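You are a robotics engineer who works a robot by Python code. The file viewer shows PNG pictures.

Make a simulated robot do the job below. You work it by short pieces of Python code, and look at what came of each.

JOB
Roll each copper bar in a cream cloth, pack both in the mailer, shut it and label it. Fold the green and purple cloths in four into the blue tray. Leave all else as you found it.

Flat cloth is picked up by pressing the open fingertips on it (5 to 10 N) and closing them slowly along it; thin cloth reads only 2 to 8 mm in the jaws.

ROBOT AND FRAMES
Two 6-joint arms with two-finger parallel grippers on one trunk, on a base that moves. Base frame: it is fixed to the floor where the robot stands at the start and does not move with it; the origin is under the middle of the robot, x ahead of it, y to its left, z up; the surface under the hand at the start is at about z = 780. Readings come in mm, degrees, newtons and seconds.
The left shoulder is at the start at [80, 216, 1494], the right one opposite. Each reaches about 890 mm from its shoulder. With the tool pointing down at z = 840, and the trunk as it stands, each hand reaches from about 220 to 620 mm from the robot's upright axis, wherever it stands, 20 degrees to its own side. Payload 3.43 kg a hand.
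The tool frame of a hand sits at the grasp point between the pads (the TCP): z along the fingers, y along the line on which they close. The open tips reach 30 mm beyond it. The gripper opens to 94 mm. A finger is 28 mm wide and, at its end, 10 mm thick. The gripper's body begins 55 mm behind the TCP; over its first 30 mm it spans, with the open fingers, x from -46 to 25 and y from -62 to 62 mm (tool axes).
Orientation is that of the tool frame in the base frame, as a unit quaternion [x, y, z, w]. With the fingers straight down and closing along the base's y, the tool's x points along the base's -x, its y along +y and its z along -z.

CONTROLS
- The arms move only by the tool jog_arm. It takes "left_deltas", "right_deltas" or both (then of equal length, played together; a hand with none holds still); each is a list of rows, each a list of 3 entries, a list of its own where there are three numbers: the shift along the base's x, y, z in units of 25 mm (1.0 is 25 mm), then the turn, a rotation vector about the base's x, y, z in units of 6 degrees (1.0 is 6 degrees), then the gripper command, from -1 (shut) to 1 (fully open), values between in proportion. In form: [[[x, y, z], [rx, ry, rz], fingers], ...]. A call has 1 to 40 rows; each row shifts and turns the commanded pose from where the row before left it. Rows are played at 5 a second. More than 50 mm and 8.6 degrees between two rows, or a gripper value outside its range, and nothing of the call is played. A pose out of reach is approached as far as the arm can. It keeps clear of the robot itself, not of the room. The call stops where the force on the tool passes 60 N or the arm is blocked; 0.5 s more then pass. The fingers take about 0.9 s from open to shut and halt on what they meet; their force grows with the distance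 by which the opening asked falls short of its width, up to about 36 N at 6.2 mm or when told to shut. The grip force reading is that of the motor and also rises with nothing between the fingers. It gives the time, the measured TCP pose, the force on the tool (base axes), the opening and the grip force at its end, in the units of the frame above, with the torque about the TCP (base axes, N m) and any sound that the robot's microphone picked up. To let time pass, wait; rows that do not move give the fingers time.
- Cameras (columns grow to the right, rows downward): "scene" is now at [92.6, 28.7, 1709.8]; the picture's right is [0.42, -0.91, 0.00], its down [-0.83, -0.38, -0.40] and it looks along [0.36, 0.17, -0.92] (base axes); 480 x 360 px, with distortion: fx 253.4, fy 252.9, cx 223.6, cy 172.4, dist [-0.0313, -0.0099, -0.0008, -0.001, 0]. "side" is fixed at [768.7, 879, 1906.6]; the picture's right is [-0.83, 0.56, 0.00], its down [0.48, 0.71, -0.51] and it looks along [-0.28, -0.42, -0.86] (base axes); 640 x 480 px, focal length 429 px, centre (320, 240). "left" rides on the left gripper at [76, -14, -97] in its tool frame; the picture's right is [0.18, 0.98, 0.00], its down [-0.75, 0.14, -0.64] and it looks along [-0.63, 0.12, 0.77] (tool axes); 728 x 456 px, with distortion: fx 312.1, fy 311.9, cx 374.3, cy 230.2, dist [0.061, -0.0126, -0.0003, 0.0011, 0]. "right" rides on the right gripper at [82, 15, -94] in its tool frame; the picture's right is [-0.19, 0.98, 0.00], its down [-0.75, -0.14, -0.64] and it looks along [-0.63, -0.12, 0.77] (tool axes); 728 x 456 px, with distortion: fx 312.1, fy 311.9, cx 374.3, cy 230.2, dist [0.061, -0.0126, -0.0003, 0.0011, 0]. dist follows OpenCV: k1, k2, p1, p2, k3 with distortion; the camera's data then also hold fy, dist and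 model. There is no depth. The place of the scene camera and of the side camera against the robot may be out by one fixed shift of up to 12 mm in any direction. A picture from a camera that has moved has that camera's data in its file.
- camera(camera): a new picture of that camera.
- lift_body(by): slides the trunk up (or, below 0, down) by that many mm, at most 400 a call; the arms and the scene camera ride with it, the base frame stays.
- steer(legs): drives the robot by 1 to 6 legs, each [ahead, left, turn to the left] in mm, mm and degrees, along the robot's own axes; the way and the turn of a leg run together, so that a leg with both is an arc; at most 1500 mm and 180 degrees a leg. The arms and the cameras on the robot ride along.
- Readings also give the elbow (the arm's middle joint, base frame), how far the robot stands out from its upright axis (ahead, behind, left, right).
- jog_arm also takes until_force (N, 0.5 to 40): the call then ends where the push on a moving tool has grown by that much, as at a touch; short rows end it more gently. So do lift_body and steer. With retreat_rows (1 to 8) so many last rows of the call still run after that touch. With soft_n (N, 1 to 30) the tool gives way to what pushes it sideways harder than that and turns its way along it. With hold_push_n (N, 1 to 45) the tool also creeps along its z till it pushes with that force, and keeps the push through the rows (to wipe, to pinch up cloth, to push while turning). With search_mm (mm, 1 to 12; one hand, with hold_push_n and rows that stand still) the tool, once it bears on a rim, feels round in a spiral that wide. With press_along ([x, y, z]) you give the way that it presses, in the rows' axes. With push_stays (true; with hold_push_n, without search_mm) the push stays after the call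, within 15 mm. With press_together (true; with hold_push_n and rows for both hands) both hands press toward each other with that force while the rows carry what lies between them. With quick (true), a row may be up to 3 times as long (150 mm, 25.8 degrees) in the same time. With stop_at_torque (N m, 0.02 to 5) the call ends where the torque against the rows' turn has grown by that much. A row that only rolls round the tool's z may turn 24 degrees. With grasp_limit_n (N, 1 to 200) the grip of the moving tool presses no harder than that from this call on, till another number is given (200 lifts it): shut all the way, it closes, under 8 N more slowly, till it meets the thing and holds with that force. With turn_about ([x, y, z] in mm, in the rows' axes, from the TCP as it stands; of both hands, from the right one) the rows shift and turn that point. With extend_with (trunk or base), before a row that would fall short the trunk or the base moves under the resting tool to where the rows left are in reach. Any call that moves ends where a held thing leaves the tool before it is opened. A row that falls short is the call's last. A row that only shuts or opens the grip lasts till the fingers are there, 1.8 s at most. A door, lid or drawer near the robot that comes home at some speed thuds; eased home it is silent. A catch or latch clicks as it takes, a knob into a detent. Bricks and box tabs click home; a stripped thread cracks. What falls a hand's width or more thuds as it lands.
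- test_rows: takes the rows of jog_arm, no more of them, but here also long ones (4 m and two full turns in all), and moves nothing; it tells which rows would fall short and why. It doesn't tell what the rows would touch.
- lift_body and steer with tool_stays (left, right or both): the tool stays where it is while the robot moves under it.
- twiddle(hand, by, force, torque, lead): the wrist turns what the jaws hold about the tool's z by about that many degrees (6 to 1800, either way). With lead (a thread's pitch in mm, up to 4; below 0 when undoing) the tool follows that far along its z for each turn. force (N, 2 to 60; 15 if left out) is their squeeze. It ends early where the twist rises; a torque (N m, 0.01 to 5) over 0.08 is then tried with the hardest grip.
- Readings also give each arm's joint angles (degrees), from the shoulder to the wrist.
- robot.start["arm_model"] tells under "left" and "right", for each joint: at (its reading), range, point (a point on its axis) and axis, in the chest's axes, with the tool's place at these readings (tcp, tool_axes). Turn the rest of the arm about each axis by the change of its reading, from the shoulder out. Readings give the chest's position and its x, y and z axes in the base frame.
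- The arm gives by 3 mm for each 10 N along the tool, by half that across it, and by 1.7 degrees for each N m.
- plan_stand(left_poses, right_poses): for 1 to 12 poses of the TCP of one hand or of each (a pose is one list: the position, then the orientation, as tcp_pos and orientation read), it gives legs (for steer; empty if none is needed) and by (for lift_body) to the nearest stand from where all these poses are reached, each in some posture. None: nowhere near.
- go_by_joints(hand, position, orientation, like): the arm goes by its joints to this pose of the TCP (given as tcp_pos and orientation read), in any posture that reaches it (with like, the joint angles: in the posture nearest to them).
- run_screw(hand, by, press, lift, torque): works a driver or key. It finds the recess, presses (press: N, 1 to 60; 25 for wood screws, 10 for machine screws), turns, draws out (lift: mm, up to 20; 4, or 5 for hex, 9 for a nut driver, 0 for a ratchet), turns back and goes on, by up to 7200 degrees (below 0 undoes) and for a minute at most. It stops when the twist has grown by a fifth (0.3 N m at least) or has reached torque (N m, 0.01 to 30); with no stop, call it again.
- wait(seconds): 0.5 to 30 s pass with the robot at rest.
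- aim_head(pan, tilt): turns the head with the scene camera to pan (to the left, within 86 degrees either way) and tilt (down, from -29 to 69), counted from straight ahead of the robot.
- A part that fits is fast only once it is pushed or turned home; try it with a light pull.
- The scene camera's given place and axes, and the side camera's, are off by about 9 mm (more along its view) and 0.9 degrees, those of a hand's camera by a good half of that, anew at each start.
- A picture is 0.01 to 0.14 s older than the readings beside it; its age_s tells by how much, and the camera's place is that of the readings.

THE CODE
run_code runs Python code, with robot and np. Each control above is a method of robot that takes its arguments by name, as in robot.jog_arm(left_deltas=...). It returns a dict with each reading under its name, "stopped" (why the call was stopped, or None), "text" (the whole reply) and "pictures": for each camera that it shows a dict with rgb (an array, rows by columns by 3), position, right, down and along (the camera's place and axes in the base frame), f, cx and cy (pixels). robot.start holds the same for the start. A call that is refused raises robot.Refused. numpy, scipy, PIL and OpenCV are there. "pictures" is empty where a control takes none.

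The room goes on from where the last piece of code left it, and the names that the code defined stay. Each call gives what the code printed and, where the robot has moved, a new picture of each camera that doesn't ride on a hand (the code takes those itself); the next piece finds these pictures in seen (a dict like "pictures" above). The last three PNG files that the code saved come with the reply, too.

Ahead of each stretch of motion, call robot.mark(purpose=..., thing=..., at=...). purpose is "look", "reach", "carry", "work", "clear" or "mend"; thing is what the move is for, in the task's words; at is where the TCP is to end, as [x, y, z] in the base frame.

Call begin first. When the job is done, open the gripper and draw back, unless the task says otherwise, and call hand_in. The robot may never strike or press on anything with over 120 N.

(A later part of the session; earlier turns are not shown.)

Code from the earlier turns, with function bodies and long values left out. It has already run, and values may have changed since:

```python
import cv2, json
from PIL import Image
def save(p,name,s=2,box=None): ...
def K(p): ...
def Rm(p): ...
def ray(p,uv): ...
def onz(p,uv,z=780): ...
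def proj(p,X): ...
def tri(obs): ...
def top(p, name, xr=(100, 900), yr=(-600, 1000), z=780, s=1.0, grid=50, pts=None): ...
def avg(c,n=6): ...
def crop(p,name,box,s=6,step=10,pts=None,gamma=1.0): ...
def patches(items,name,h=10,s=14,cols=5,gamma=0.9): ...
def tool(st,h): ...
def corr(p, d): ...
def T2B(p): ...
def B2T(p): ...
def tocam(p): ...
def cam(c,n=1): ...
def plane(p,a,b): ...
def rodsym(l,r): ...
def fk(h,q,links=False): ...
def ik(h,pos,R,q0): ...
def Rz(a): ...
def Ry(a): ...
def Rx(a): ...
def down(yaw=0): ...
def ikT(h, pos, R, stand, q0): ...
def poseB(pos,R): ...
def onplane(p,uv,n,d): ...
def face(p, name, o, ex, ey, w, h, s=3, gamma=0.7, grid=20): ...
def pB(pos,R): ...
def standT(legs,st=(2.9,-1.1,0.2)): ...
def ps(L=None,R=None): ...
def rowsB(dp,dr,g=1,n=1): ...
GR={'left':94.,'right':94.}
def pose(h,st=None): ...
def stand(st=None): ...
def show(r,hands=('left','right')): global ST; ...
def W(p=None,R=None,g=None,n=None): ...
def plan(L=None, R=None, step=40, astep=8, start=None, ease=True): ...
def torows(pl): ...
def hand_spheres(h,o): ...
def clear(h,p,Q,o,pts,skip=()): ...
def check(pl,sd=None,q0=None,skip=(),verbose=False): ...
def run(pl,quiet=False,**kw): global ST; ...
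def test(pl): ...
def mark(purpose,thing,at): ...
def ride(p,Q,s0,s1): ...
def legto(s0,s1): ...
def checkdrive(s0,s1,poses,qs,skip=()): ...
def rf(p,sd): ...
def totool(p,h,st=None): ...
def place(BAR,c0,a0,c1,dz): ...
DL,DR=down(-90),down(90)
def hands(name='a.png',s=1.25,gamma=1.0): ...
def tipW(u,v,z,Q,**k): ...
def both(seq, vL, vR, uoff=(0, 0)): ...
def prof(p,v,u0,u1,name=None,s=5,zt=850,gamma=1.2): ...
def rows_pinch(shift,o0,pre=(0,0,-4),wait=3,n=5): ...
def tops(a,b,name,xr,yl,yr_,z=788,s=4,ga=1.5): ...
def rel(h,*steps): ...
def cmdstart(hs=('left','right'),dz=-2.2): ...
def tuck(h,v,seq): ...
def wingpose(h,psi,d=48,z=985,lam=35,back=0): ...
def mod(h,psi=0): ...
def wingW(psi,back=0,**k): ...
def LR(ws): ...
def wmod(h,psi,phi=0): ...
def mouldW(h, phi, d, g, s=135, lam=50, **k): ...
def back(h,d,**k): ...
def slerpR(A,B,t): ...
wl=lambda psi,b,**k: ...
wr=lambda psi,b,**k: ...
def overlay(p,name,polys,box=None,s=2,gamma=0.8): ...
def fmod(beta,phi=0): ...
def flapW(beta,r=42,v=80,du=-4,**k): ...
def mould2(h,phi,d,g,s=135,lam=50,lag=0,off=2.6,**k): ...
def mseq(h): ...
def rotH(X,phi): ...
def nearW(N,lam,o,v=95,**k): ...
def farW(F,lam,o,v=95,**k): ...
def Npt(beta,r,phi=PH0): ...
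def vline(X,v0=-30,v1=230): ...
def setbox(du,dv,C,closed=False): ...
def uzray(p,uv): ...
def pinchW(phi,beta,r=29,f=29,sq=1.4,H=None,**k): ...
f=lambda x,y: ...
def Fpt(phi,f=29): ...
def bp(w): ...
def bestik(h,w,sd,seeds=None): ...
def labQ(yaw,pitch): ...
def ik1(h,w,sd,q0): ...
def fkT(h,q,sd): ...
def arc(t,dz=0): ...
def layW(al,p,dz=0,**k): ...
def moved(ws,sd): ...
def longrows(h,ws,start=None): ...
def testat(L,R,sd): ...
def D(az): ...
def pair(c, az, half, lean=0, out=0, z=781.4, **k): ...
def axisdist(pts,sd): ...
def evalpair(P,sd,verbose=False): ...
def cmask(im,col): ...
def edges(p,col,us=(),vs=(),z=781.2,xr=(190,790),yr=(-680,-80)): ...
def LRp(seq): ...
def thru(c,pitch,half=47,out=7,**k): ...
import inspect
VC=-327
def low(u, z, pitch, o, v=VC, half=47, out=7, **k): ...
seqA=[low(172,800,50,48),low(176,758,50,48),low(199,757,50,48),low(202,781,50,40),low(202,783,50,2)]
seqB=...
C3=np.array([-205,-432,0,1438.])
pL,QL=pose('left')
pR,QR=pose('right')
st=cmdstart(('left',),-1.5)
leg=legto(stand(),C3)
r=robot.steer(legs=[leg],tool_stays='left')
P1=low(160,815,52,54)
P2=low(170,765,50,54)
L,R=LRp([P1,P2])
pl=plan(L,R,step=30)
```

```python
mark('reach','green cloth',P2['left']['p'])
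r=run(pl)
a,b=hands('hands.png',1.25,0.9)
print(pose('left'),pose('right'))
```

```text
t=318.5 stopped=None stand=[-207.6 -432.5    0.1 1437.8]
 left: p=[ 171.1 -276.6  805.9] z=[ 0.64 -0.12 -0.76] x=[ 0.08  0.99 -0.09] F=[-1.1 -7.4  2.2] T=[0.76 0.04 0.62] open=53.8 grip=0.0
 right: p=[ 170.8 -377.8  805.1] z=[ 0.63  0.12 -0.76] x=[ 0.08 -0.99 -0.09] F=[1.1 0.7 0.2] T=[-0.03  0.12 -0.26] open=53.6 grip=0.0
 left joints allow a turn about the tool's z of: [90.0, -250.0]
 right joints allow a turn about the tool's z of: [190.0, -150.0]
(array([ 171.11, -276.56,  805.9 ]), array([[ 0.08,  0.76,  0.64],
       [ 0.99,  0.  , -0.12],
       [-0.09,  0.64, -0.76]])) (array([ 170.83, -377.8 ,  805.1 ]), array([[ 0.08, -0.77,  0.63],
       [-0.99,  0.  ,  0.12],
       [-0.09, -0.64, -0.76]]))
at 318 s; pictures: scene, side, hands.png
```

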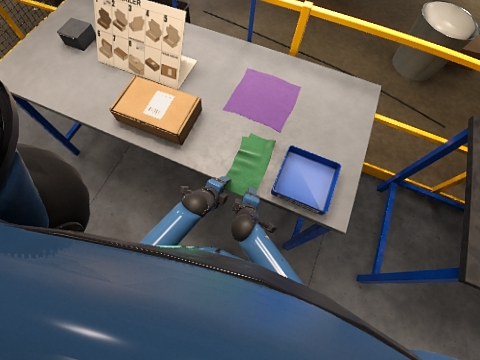

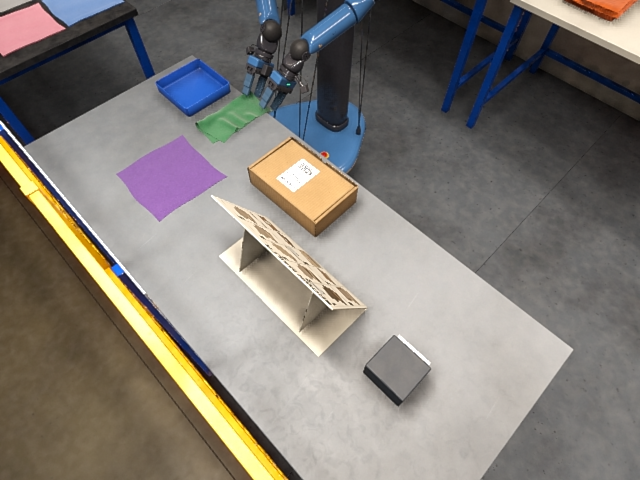

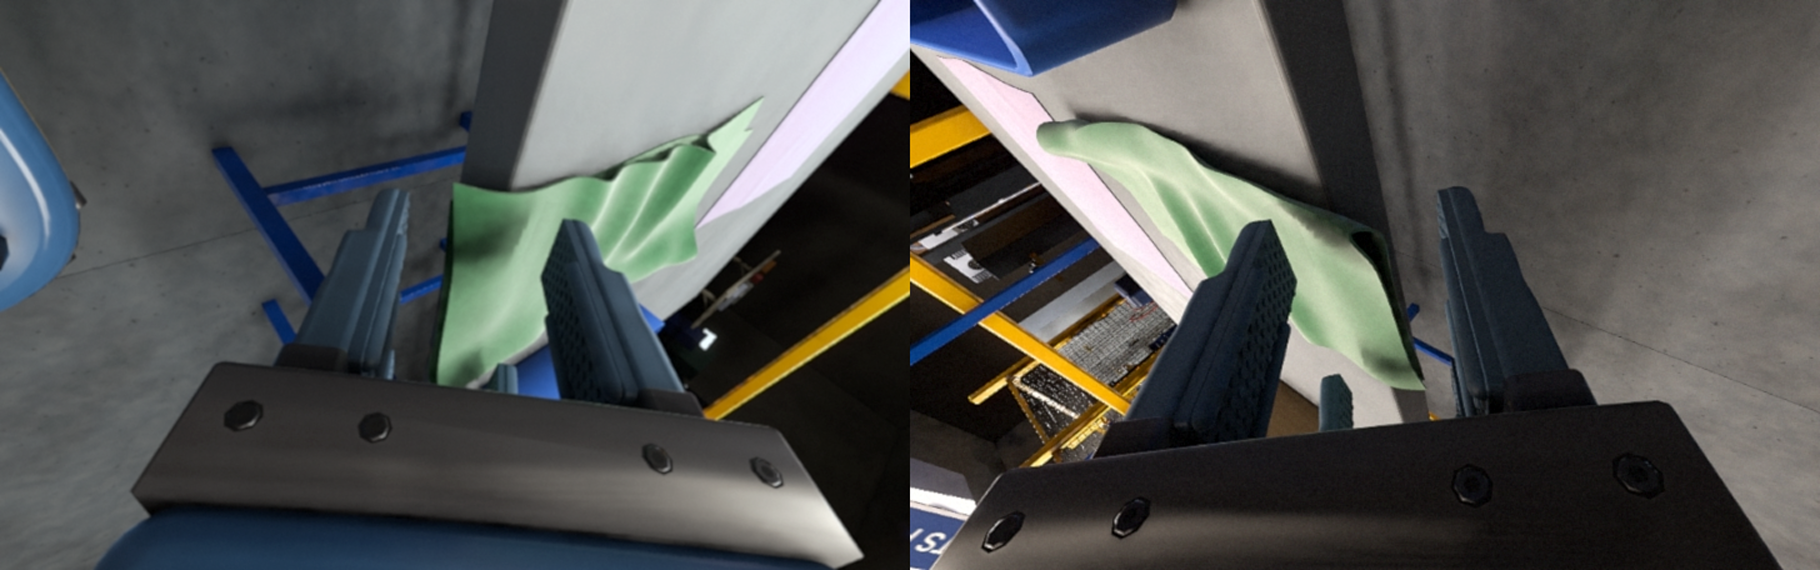

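```python
crop(a,'l.png',(320,110,480,320),4,20)
crop(b,'r.png',(300,130,470,340),4,20,gamma=0.6)
print(tri([(a,(363.2,147.2)),(b,(411.2,311.2))]))
for uv in [(409.6,146),(455,2)]: print('edge L',onz(a,uv,780.2).round(1))
for uv in [(330,150),(282,2),(387,335)]: print('edge R',onz(b,uv,780.2).round(1))
for uv in [(353.6,188.8),(378,189),(368,184)]: print('loop',onplane(b,uv,[1,0,0],183).round(1))
```

```text
(array([ 182.35, -260.15,  773.49]), [array([1.6, 0.3]), array([ 1. , -0.2])])
edge L [ 202.4 -260.5  780.2]
edge L [ 203.3 -208.8  780.2]
edge R [ 204.3 -389.2  780.2]
edge R [ 203.4 -439.6  780.2]
edge R [ 211.3 -197.7  780.2]
loop [ 183.  -384.7  791.1]
loop [ 183.  -374.8  778.6]
loop [ 183.  -381.1  783.4]
at 318 s; pictures: l.png, r.png
```

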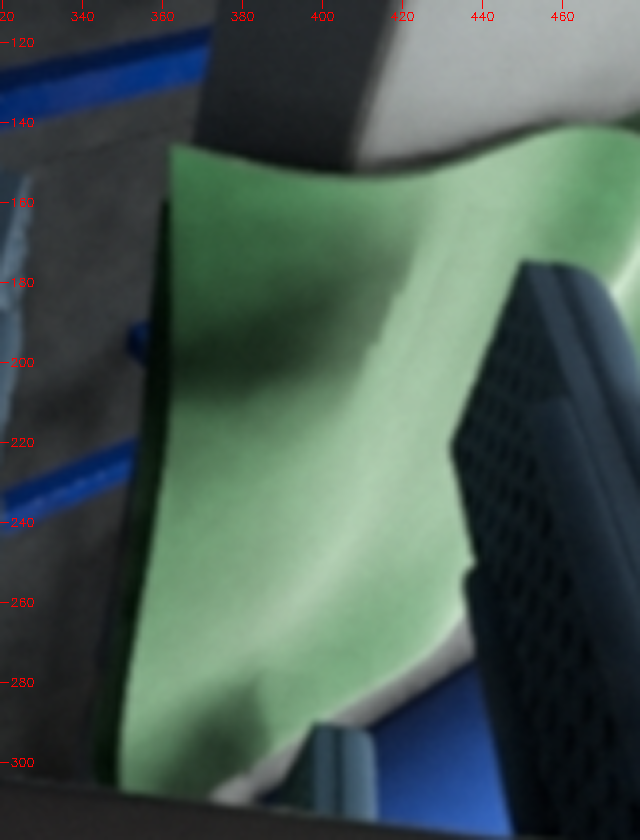

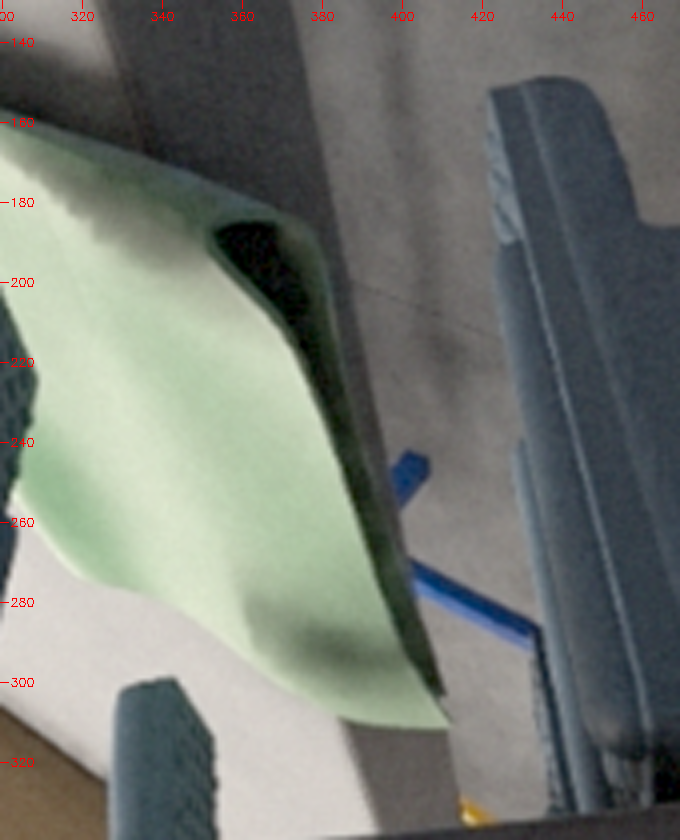

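```python
VC=-323
def low(u,z,pitch,o,v=None,half=47,out=7,**k):
    s_,c_=np.sin(np.radians(pitch)),np.cos(np.radians(pitch))
    return pair((u+o/2*s_,VC if v is None else v),90,half,lean=pitch-90,out=out,z=z+o/2*c_,g=o,**k)
seq=[low(179,754,50,60),low(196,756,50,60),low(198,772,50,52,n=1.5),low(200,784,50,32,n=1.5),low(201,785,50,0,n=3),low(201,785,50,0,n=2)]
L,R=LRp(seq)
pl=plan(L,R,step=13,ease=False); q=check(pl,skip=('label',))
mark('reach','green cloth',L[-1]['p'])
r=run(pl)
a,b=hands('hands.png',1.25,0.9)
```

```text
rows 11 clear {'left': (90, 'table', 'hand', 3), 'right': (50, 'tray', 'finger', 3)} ik err {'left': 0, 'right': 0} jump {'left': 3, 'right': 4} hands apart (19, 0) q end {'left': [-10.0, -24.0, 0.0, 97.0, 1.0, -33.0, -84.0], 'right': [-54.0, -5.0, 0.0, 81.0, -35.0, -51.0, -22.0]}
t=320.7 stopped=None stand=[-208.1 -432.8    0.1 1437.9]
 left: p=[ 183.6 -272.5  810.7] z=[ 0.65 -0.13 -0.75] x=[ 0.08  0.99 -0.1 ] F=[ 1.2 -8.9 13.1] T=[0.88 0.19 0.72] open=2.7 grip=36.0
 right: p=[ 182.1 -373.   810.5] z=[ 0.65  0.12 -0.75] x=[ 0.08 -0.99 -0.1 ] F=[2.5 0.1 4.3] T=[ 0.27 -0.14 -0.11] open=3.2 grip=14.8
 left_mean force: [3.68, -8.43, 12.82]
 right_mean force: [2.7, 0.97, 4.03]
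 left joints allow a turn about the tool's z of: [90.0, -250.0]
 right joints allow a turn about the tool's z of: [190.0, -150.0]
at 321 s; pictures: scene, side, hands.png
```

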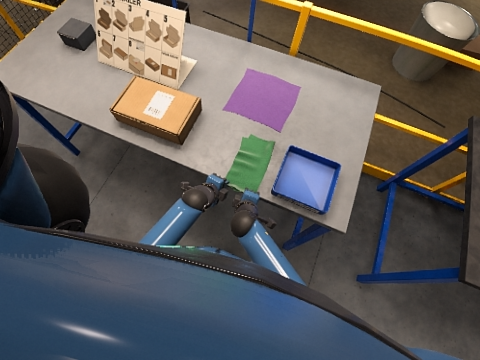

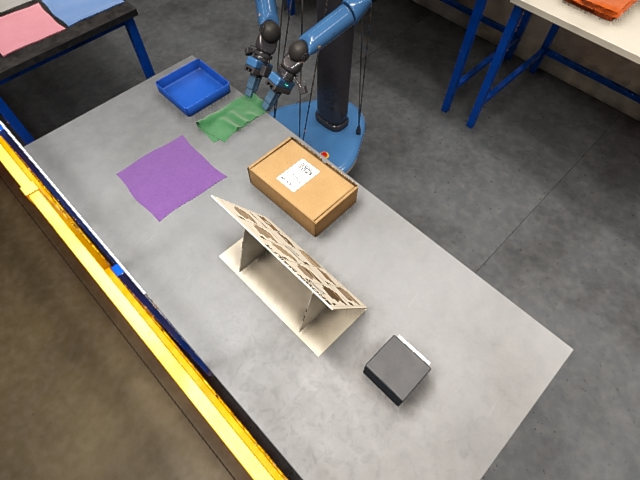

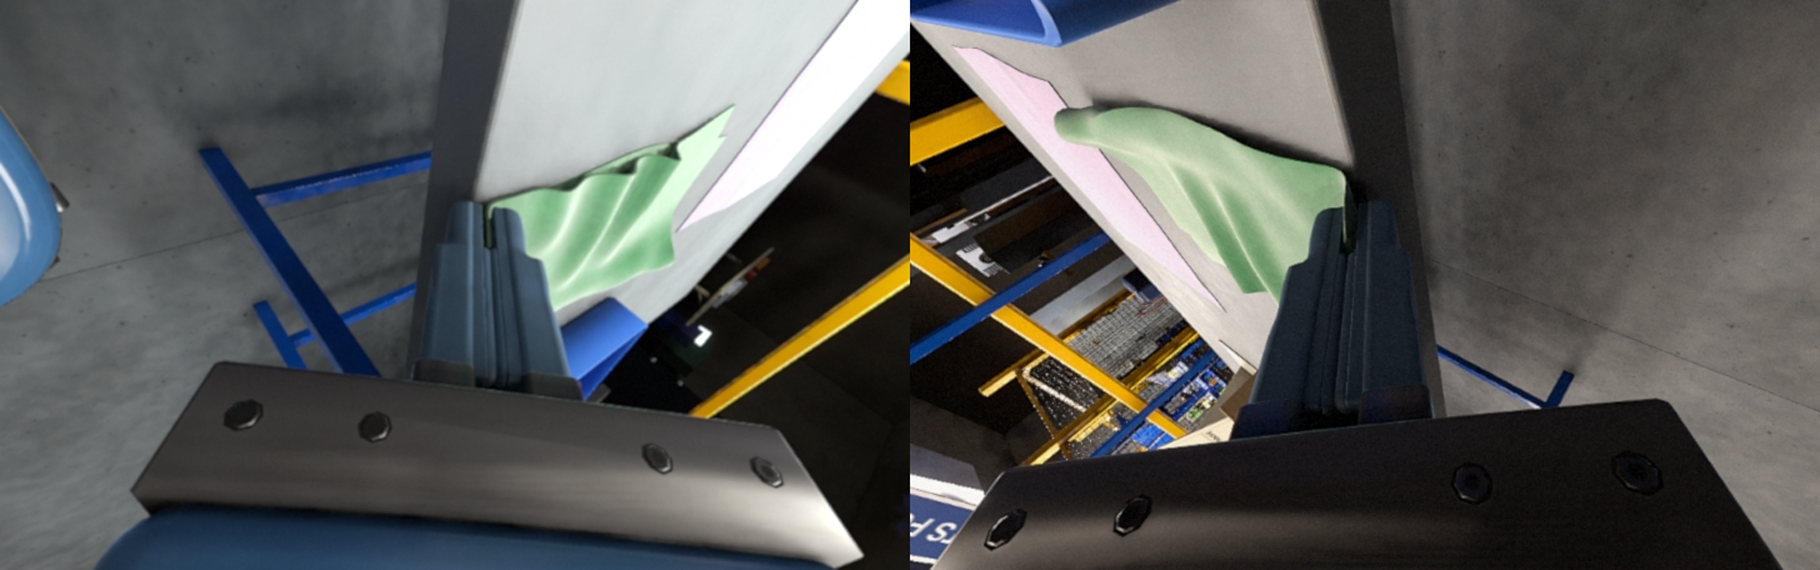

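```python
seq=[thru((203,VC,805),50),thru((222,VC,870),51),thru((262,VC,970),53),thru((278,VC-14,1062),55),thru((272,-430,1090),55),thru((266,-540,1080),55)]
L,R=LRp(seq)
st={h:(low(201,785,50,0)[h]['p'],low(201,785,50,0)[h]['R'],0) for h in ('left','right')}
pl=plan(L,R,step=30,start=st); q=check(pl,skip=('label',)); test(pl)
mark('carry','green cloth',L[-1]['p'])
r=run(pl)
a,b=hands('hands.png',1.25,0.9)
s=cam('side'); crop(s,'s.png',(120,0,300,150),5,20)
```

```text
rows 19 clear {'left': (151, 'tray', 'finger', 2), 'right': (59, 'tray', 'finger', 2)} ik err {'left': 0, 'right': 0} jump {'left': 7, 'right': 6} hands apart (19, 0) q end {'left': [-44.0, 10.0, 0.0, 122.0, -18.0, -100.0, -57.0], 'right': [-7.0, -4.0, 0.0, 139.0, 3.0, -99.0, -84.0]}
every row is in reach
t=324.9 stopped=None stand=[-207.3 -432.6    0.1 1437.8]
 left: p=[ 248.6 -490.  1104.5] z=[ 0.57 -0.12 -0.81] x=[ 0.07  0.99 -0.1 ] F=[-0.5 -6.1  4. ] T=[0.66 0.2  0.56] open=2.7 grip=36.1
 right: p=[ 249.2 -591.2 1104.9] z=[ 0.57  0.12 -0.81] x=[ 0.07 -0.99 -0.1 ] F=[ 1.5  2.5 -0.1] T=[-0.31  0.23 -0.43] open=2.9 grip=14.4
 left joints allow a turn about the tool's z of: [110.0, -220.0]
 right joints allow a turn about the tool's z of: [250.0, -80.0]
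at 326 s; pictures: scene, side, hands.png, s.png
```

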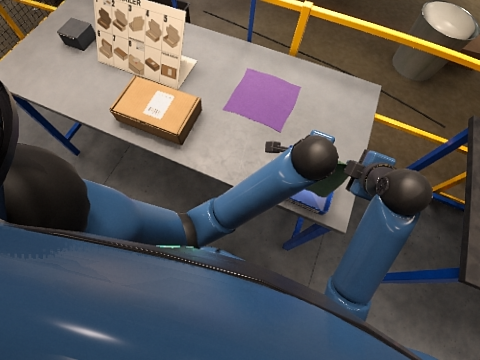

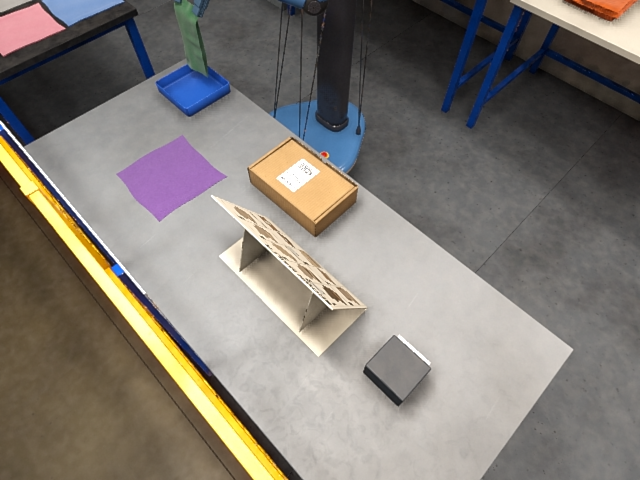

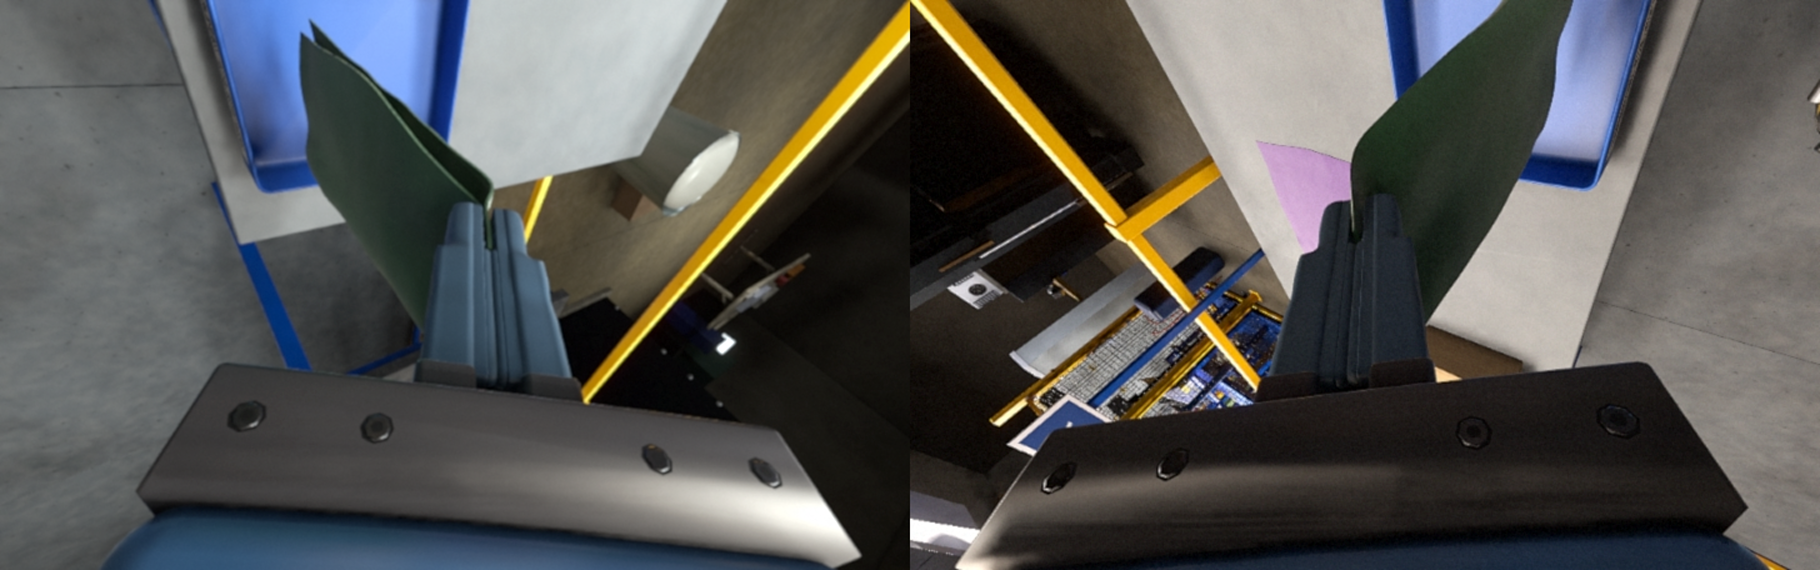

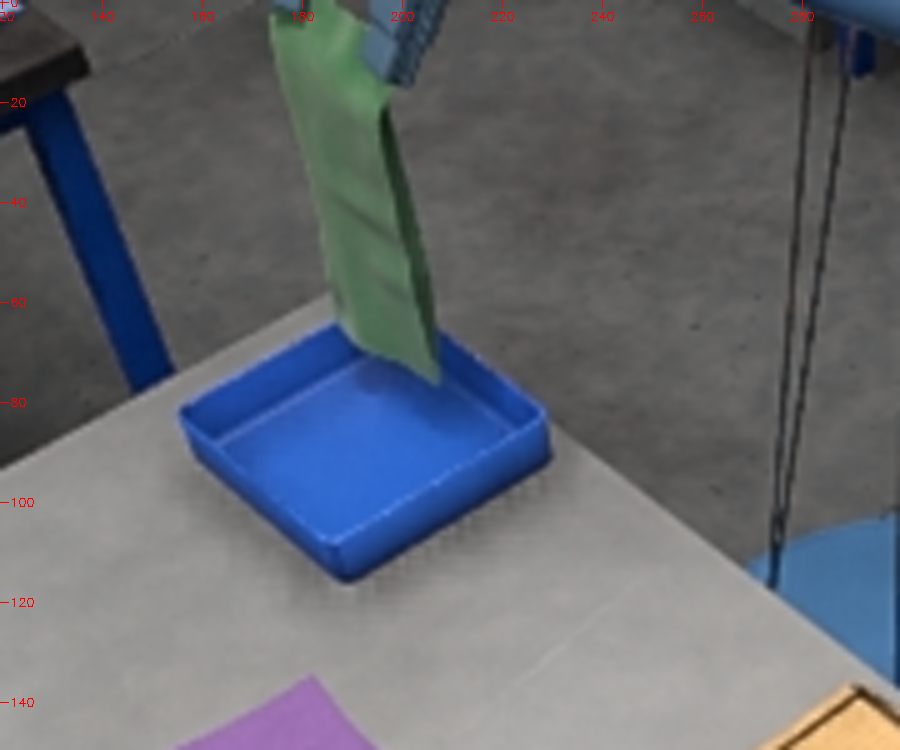

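```python
a,b=hands('hands.png',1.25,0.7)
crop(a,'l.png',(150,0,420,200),4,20,gamma=0.7)
print(tri([(a,(248.8,15.2)),(s,(207.5,77))]))
print(tri([(a,(241.6,26.4)),(s,(207.5,75))]))
for uv in [(246,120),(250,135)]: print(tri([(a,uv),(s,(189,68))]))
for uv in [(207.5,77),(191,70.5),(186.5,63)]: print(onplane(s,uv,[1,0,0],277).round(0))
tops(a,b,'t.png',(200,460),(-680,-420),(-680,-420),z=821,s=3,ga=1.0)
```

```text
(array([ 285.5 , -493.75,  847.44]), [array([-0.2, -0.2]), array([-0.1, -0. ])])
(array([ 278.73, -502.19,  847.49]), [array([0.1, 0.1]), array([0., 0.])])
(array([ 284.67, -611.18,  816.09]), [array([4.6, 4.9]), array([1.7, 1. ])])
(array([ 283.44, -626.36,  811.66]), [array([-0.3, -0.4]), array([-0.1, -0.1])])
[ 277. -510.  834.]
[ 277. -628.  795.]
[ 277. -648.  819.]
at 326 s; pictures: hands.png, l.png, t.png
```

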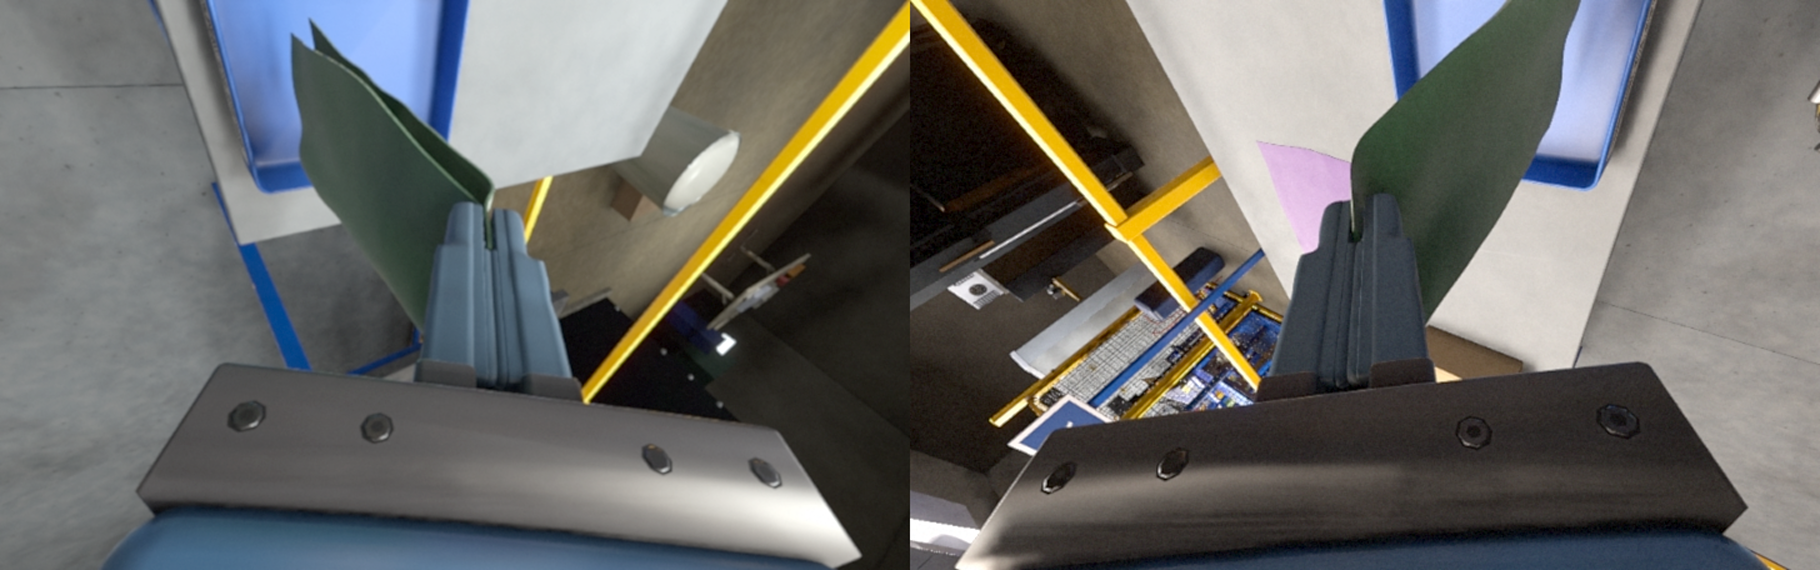

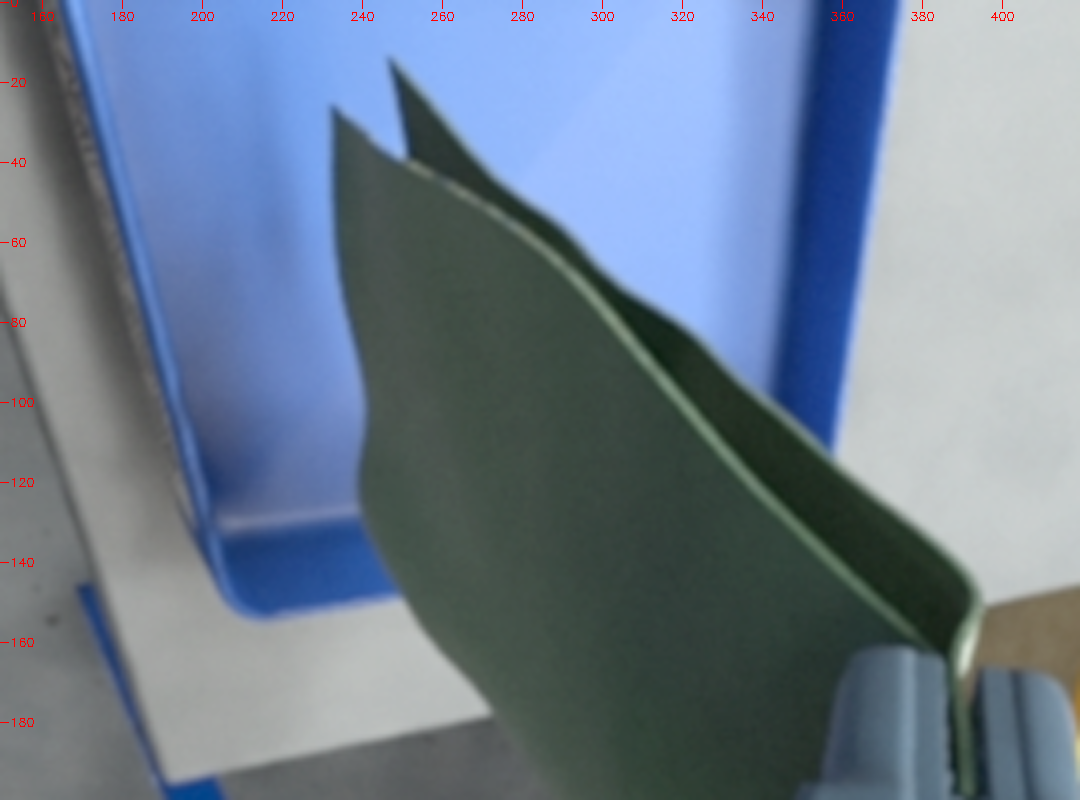

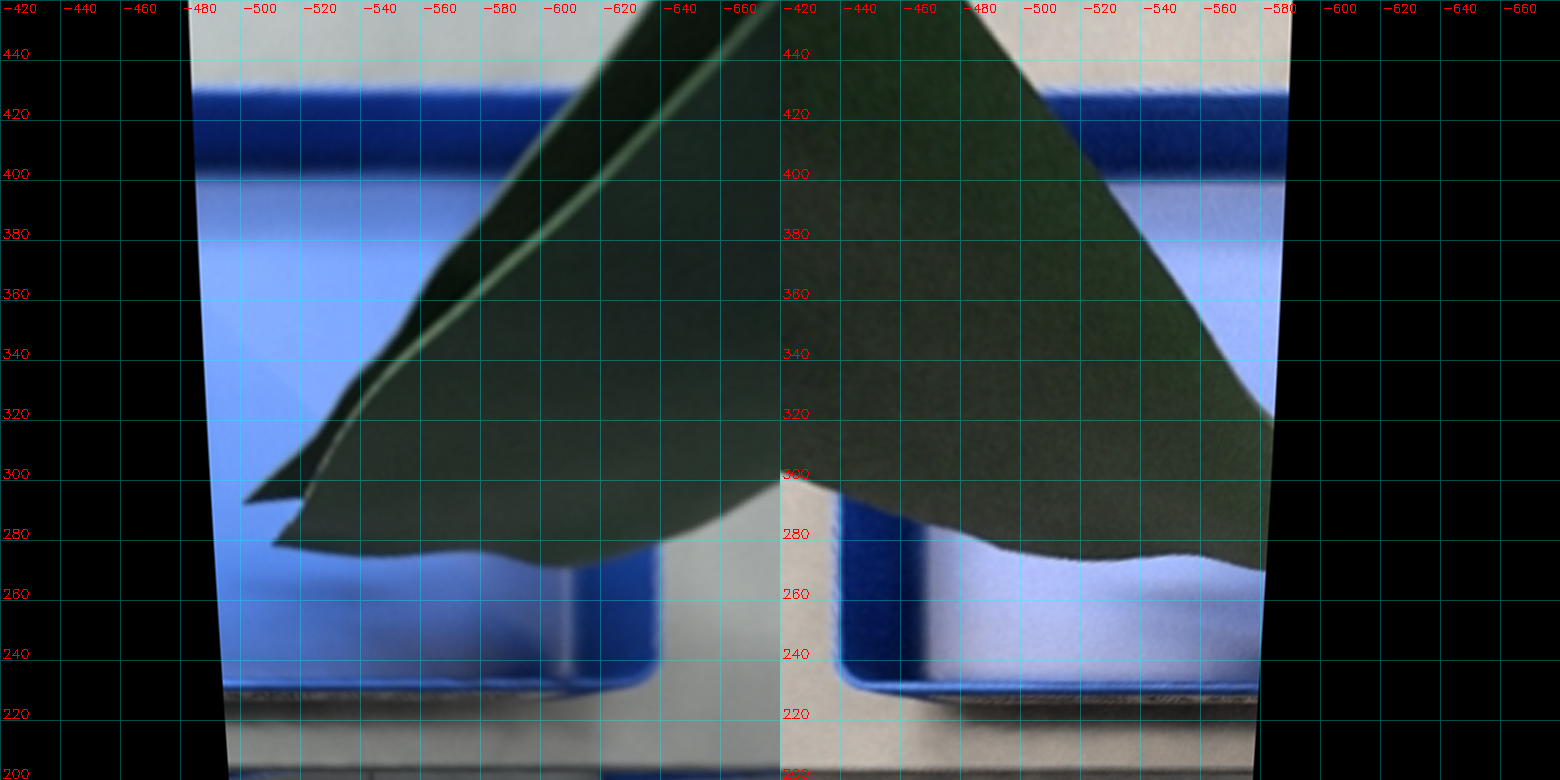

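```python
a=cam('left'); b=cam('right'); s=cam('side')
rect=[np.array([[275,-477,1070],[275,-477,843],[275,-603,843],[275,-603,1070]],float)]
def ov(p,name,polys,box,s=3,gamma=0.7):
    im=(255*(p['rgb']/255.)**gamma).astype(np.uint8)[box[1]:box[3],box[0]:box[2]]
    im=cv2.resize(im,None,fx=s,fy=s,interpolation=cv2.INTER_CUBIC)
    for P in polys:
        X=np.vstack([np.linspace(P[i],P[i+1],12) for i in range(len(P)-1)])
        uv=(proj(p,X)-np.array(box[:2])+.5)*s-.5
        cv2.polylines(im,[uv.round().astype(np.int32)],False,(255,0,0),1)
    Image.fromarray(im).save(name)
ov(a,'l.png',rect,(150,0,480,300)); ov(b,'r.png',rect,(300,0,630,300)); ov(s,'s.png',rect,(150,0,260,125),8,1.0)
```

```text
at 326 s; pictures: l.png, r.png, s.png
```

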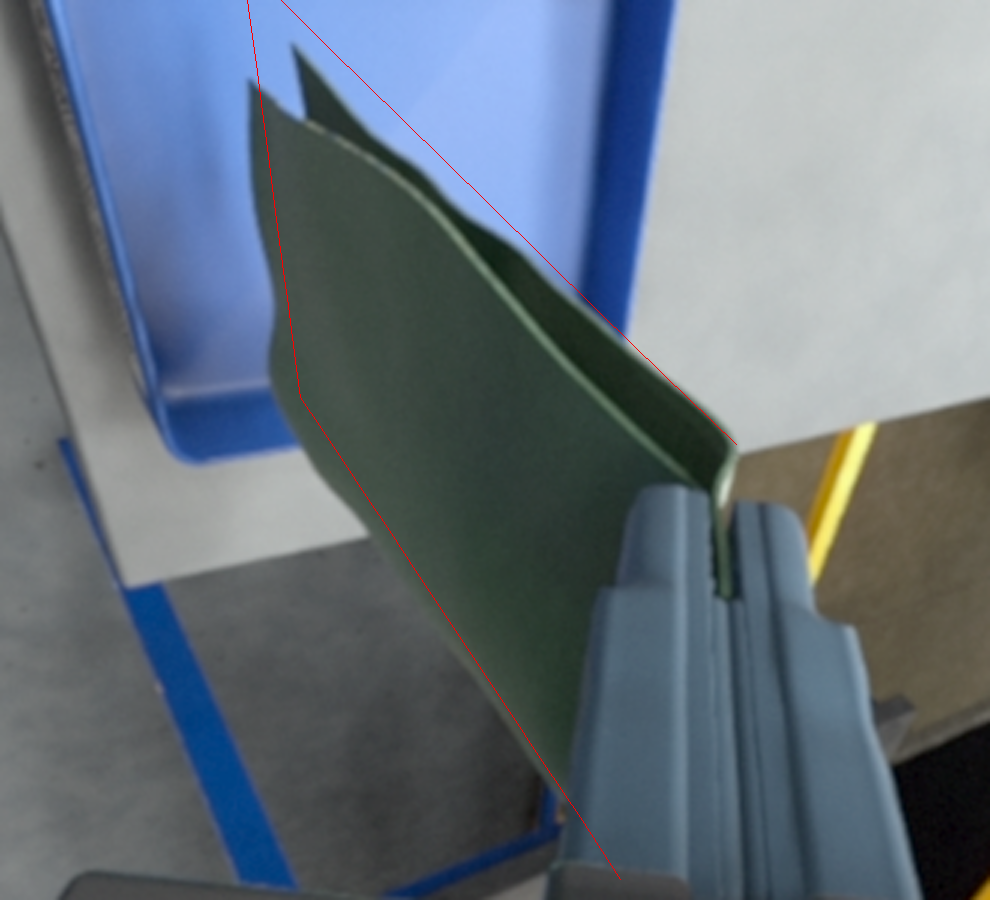

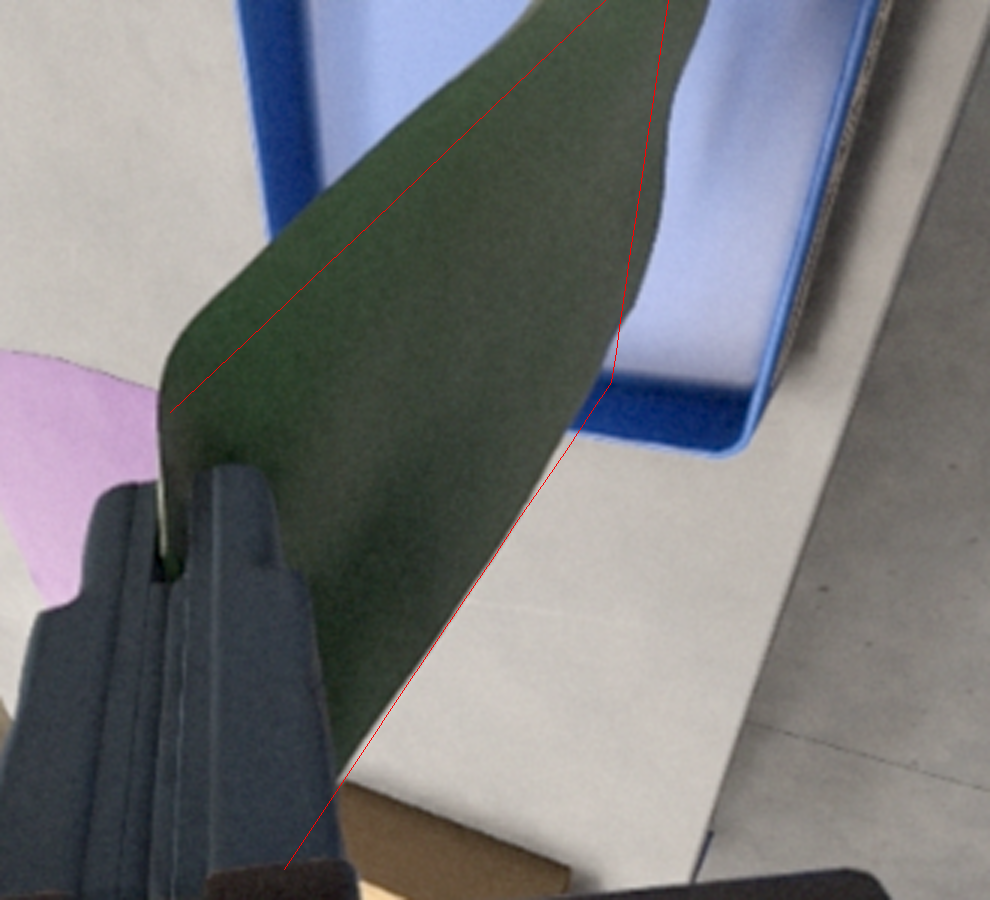

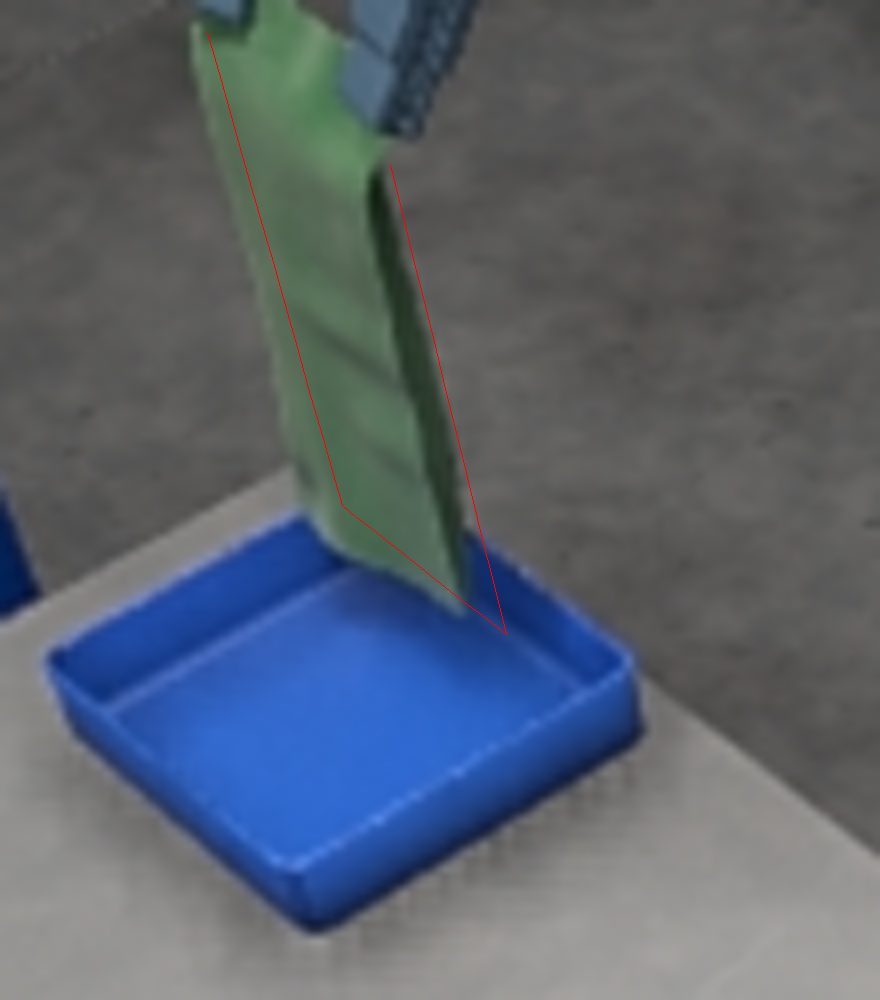

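```python
def rolled(P,c,Rm):
    return {h:W(np.array(c)+Rm@(w['p']-np.array(c)),Rm@w['R'],w['g'],w['n']) for h,w in P.items()}
def th(u,v,z,pitch,roll=0,yaw=0,**k): return rolled(thru((u,v,z),pitch,**k),(u,v,z),Rz(yaw)@Rx(roll))
seq=[th(261,-535,1045,55,1.5),th(264,-534,1019,55,1.7),th(290,-534,995,55,1.7),th(340,-534,948,56,1.7),th(388,-534,902,57,1.7)]
L,R=LRp(seq)
pl=plan(L,R,step=17); q=check(pl,skip=('label',))
mark('work','green cloth',L[-1]['p'])
r=run(pl)
a,b=hands('hands.png',1.25,0.7)
s=cam('side'); crop(s,'s.png',(140,20,260,130),7,20)
```

```text
rows 16 clear {'left': (77, 'tray', 'finger', 16), 'right': (74, 'tray', 'finger', 16)} ik err {'left': 0, 'right': 0} jump {'left': 4, 'right': 4} hands apart (19, 0) q end {'left': [-33.0, 17.0, 0.0, 79.0, -13.0, -65.0, -58.0], 'right': [-5.0, 5.0, 0.0, 94.0, 6.0, -66.0, -88.0]}
t=330.0 stopped=None stand=[-207.3 -432.4    0.1 1437.8]
 left: p=[ 371.9 -483.8  927.8] z=[ 0.54 -0.09 -0.84] x=[ 0.06  1.   -0.07] F=[ 0.3 -6.1  4.4] T=[0.69 0.18 0.43] open=2.7 grip=35.9
 right: p=[ 372.  -585.   925.4] z=[ 0.54  0.15 -0.83] x=[ 0.06 -0.99 -0.14] F=[ 0.3  1.2 -0.2] T=[-0.29  0.16 -0.31] open=2.9 grip=14.4
 left joints allow a turn about the tool's z of: [110.0, -230.0]
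 right joints allow a turn about the tool's z of: [260.0, -80.0]
at 330 s; pictures: scene, side, hands.png, s.png
```

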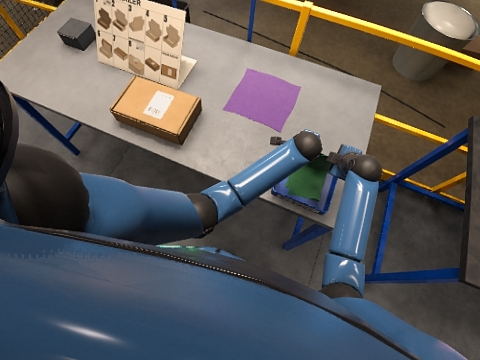

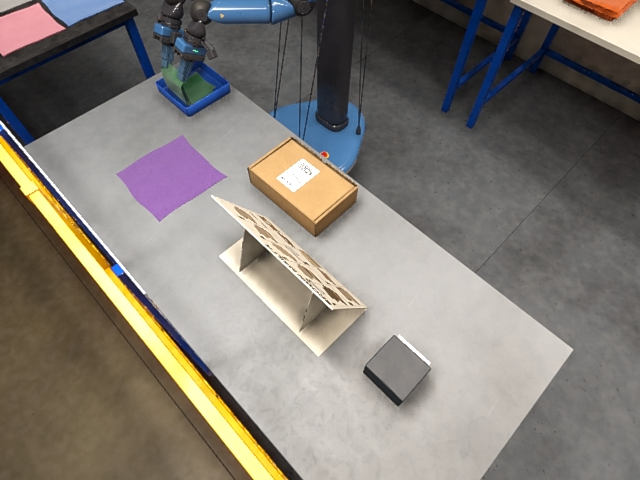

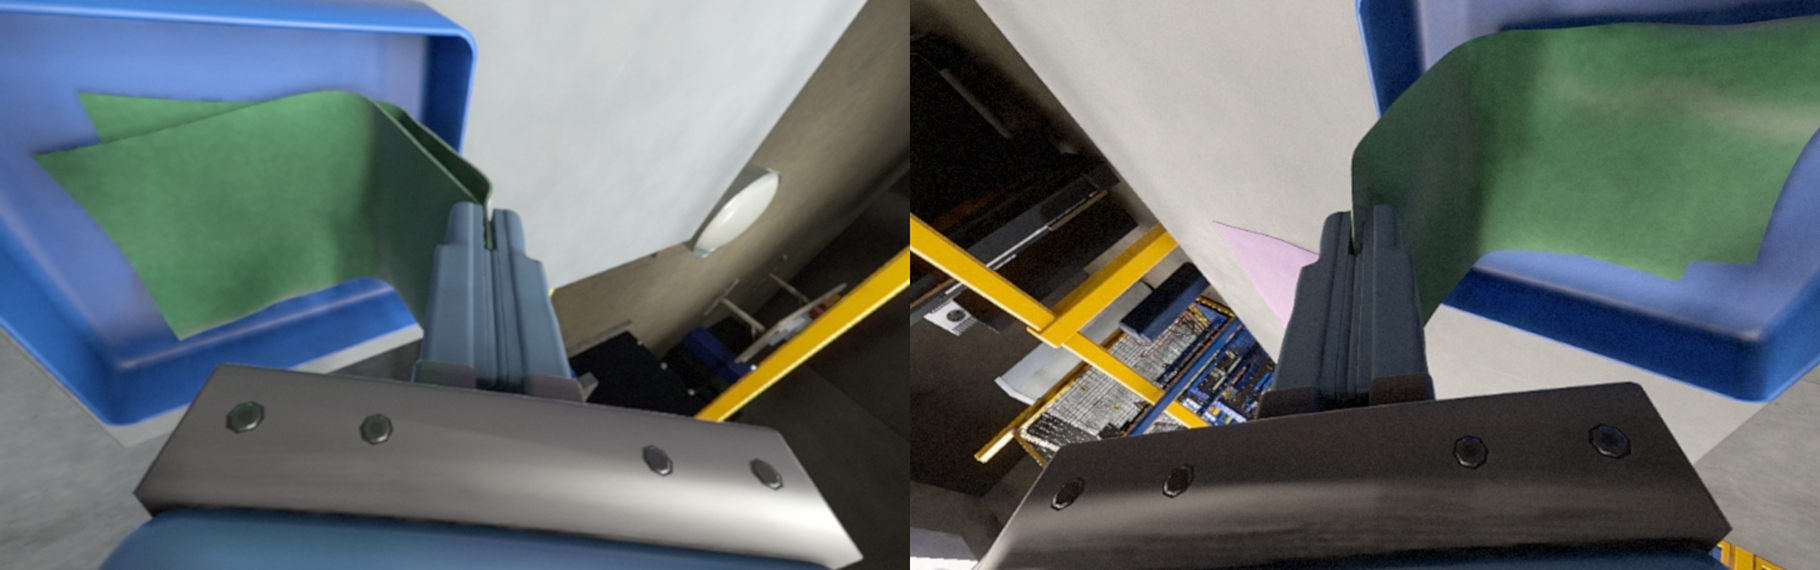

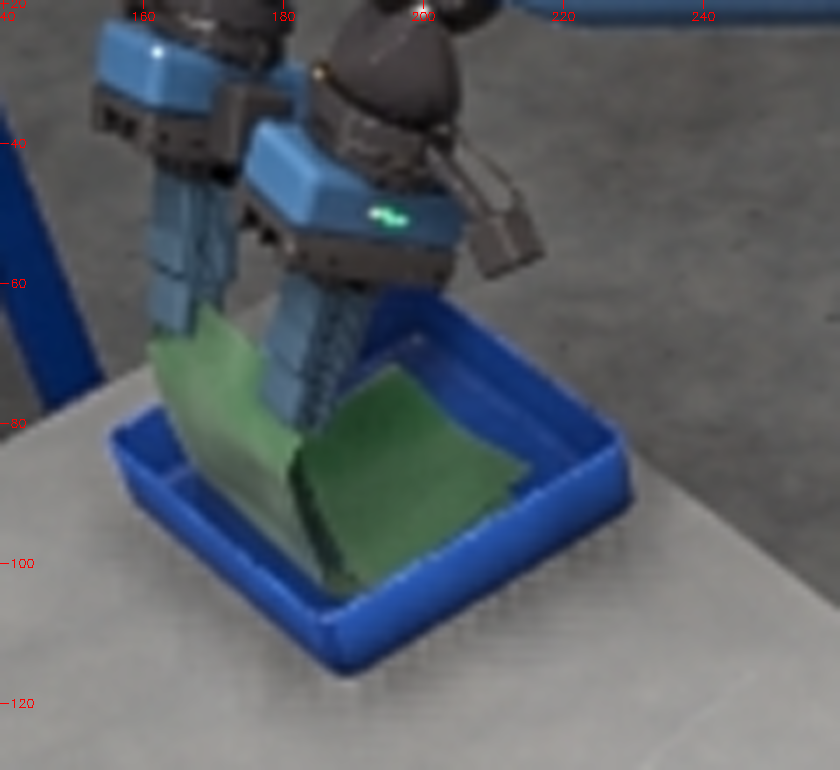

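```python
tops(a,b,'t.png',(220,440),(-660,-430),(-660,-430),z=786,s=3.6,ga=0.8)
cl=[(79,93),(34,156),(181,340)]; 
print(tri([(a,(79/1.25,93/1.25)),(b,((1682-910)/1.25,280/1.25))]))
print(tri([(a,(34/1.25,156/1.25)),(b,((1756-910)/1.25,263/1.25))]))
for uv in cl: print(onz(a,np.array(uv)/1.25,786).round(0))
```

```text
(array([ 279.65, -477.75,  784.35]), [array([-3.6,  0.3]), array([-2.3, -0.7])])
(array([ 257.91, -500.  ,  785.36]), [array([-3.2,  0.6]), array([-2.5, -0.7])])
[ 281. -477.  786.]
[ 259. -500.  786.]
[ 269. -622.  786.]
at 330 s; pictures: t.png
```

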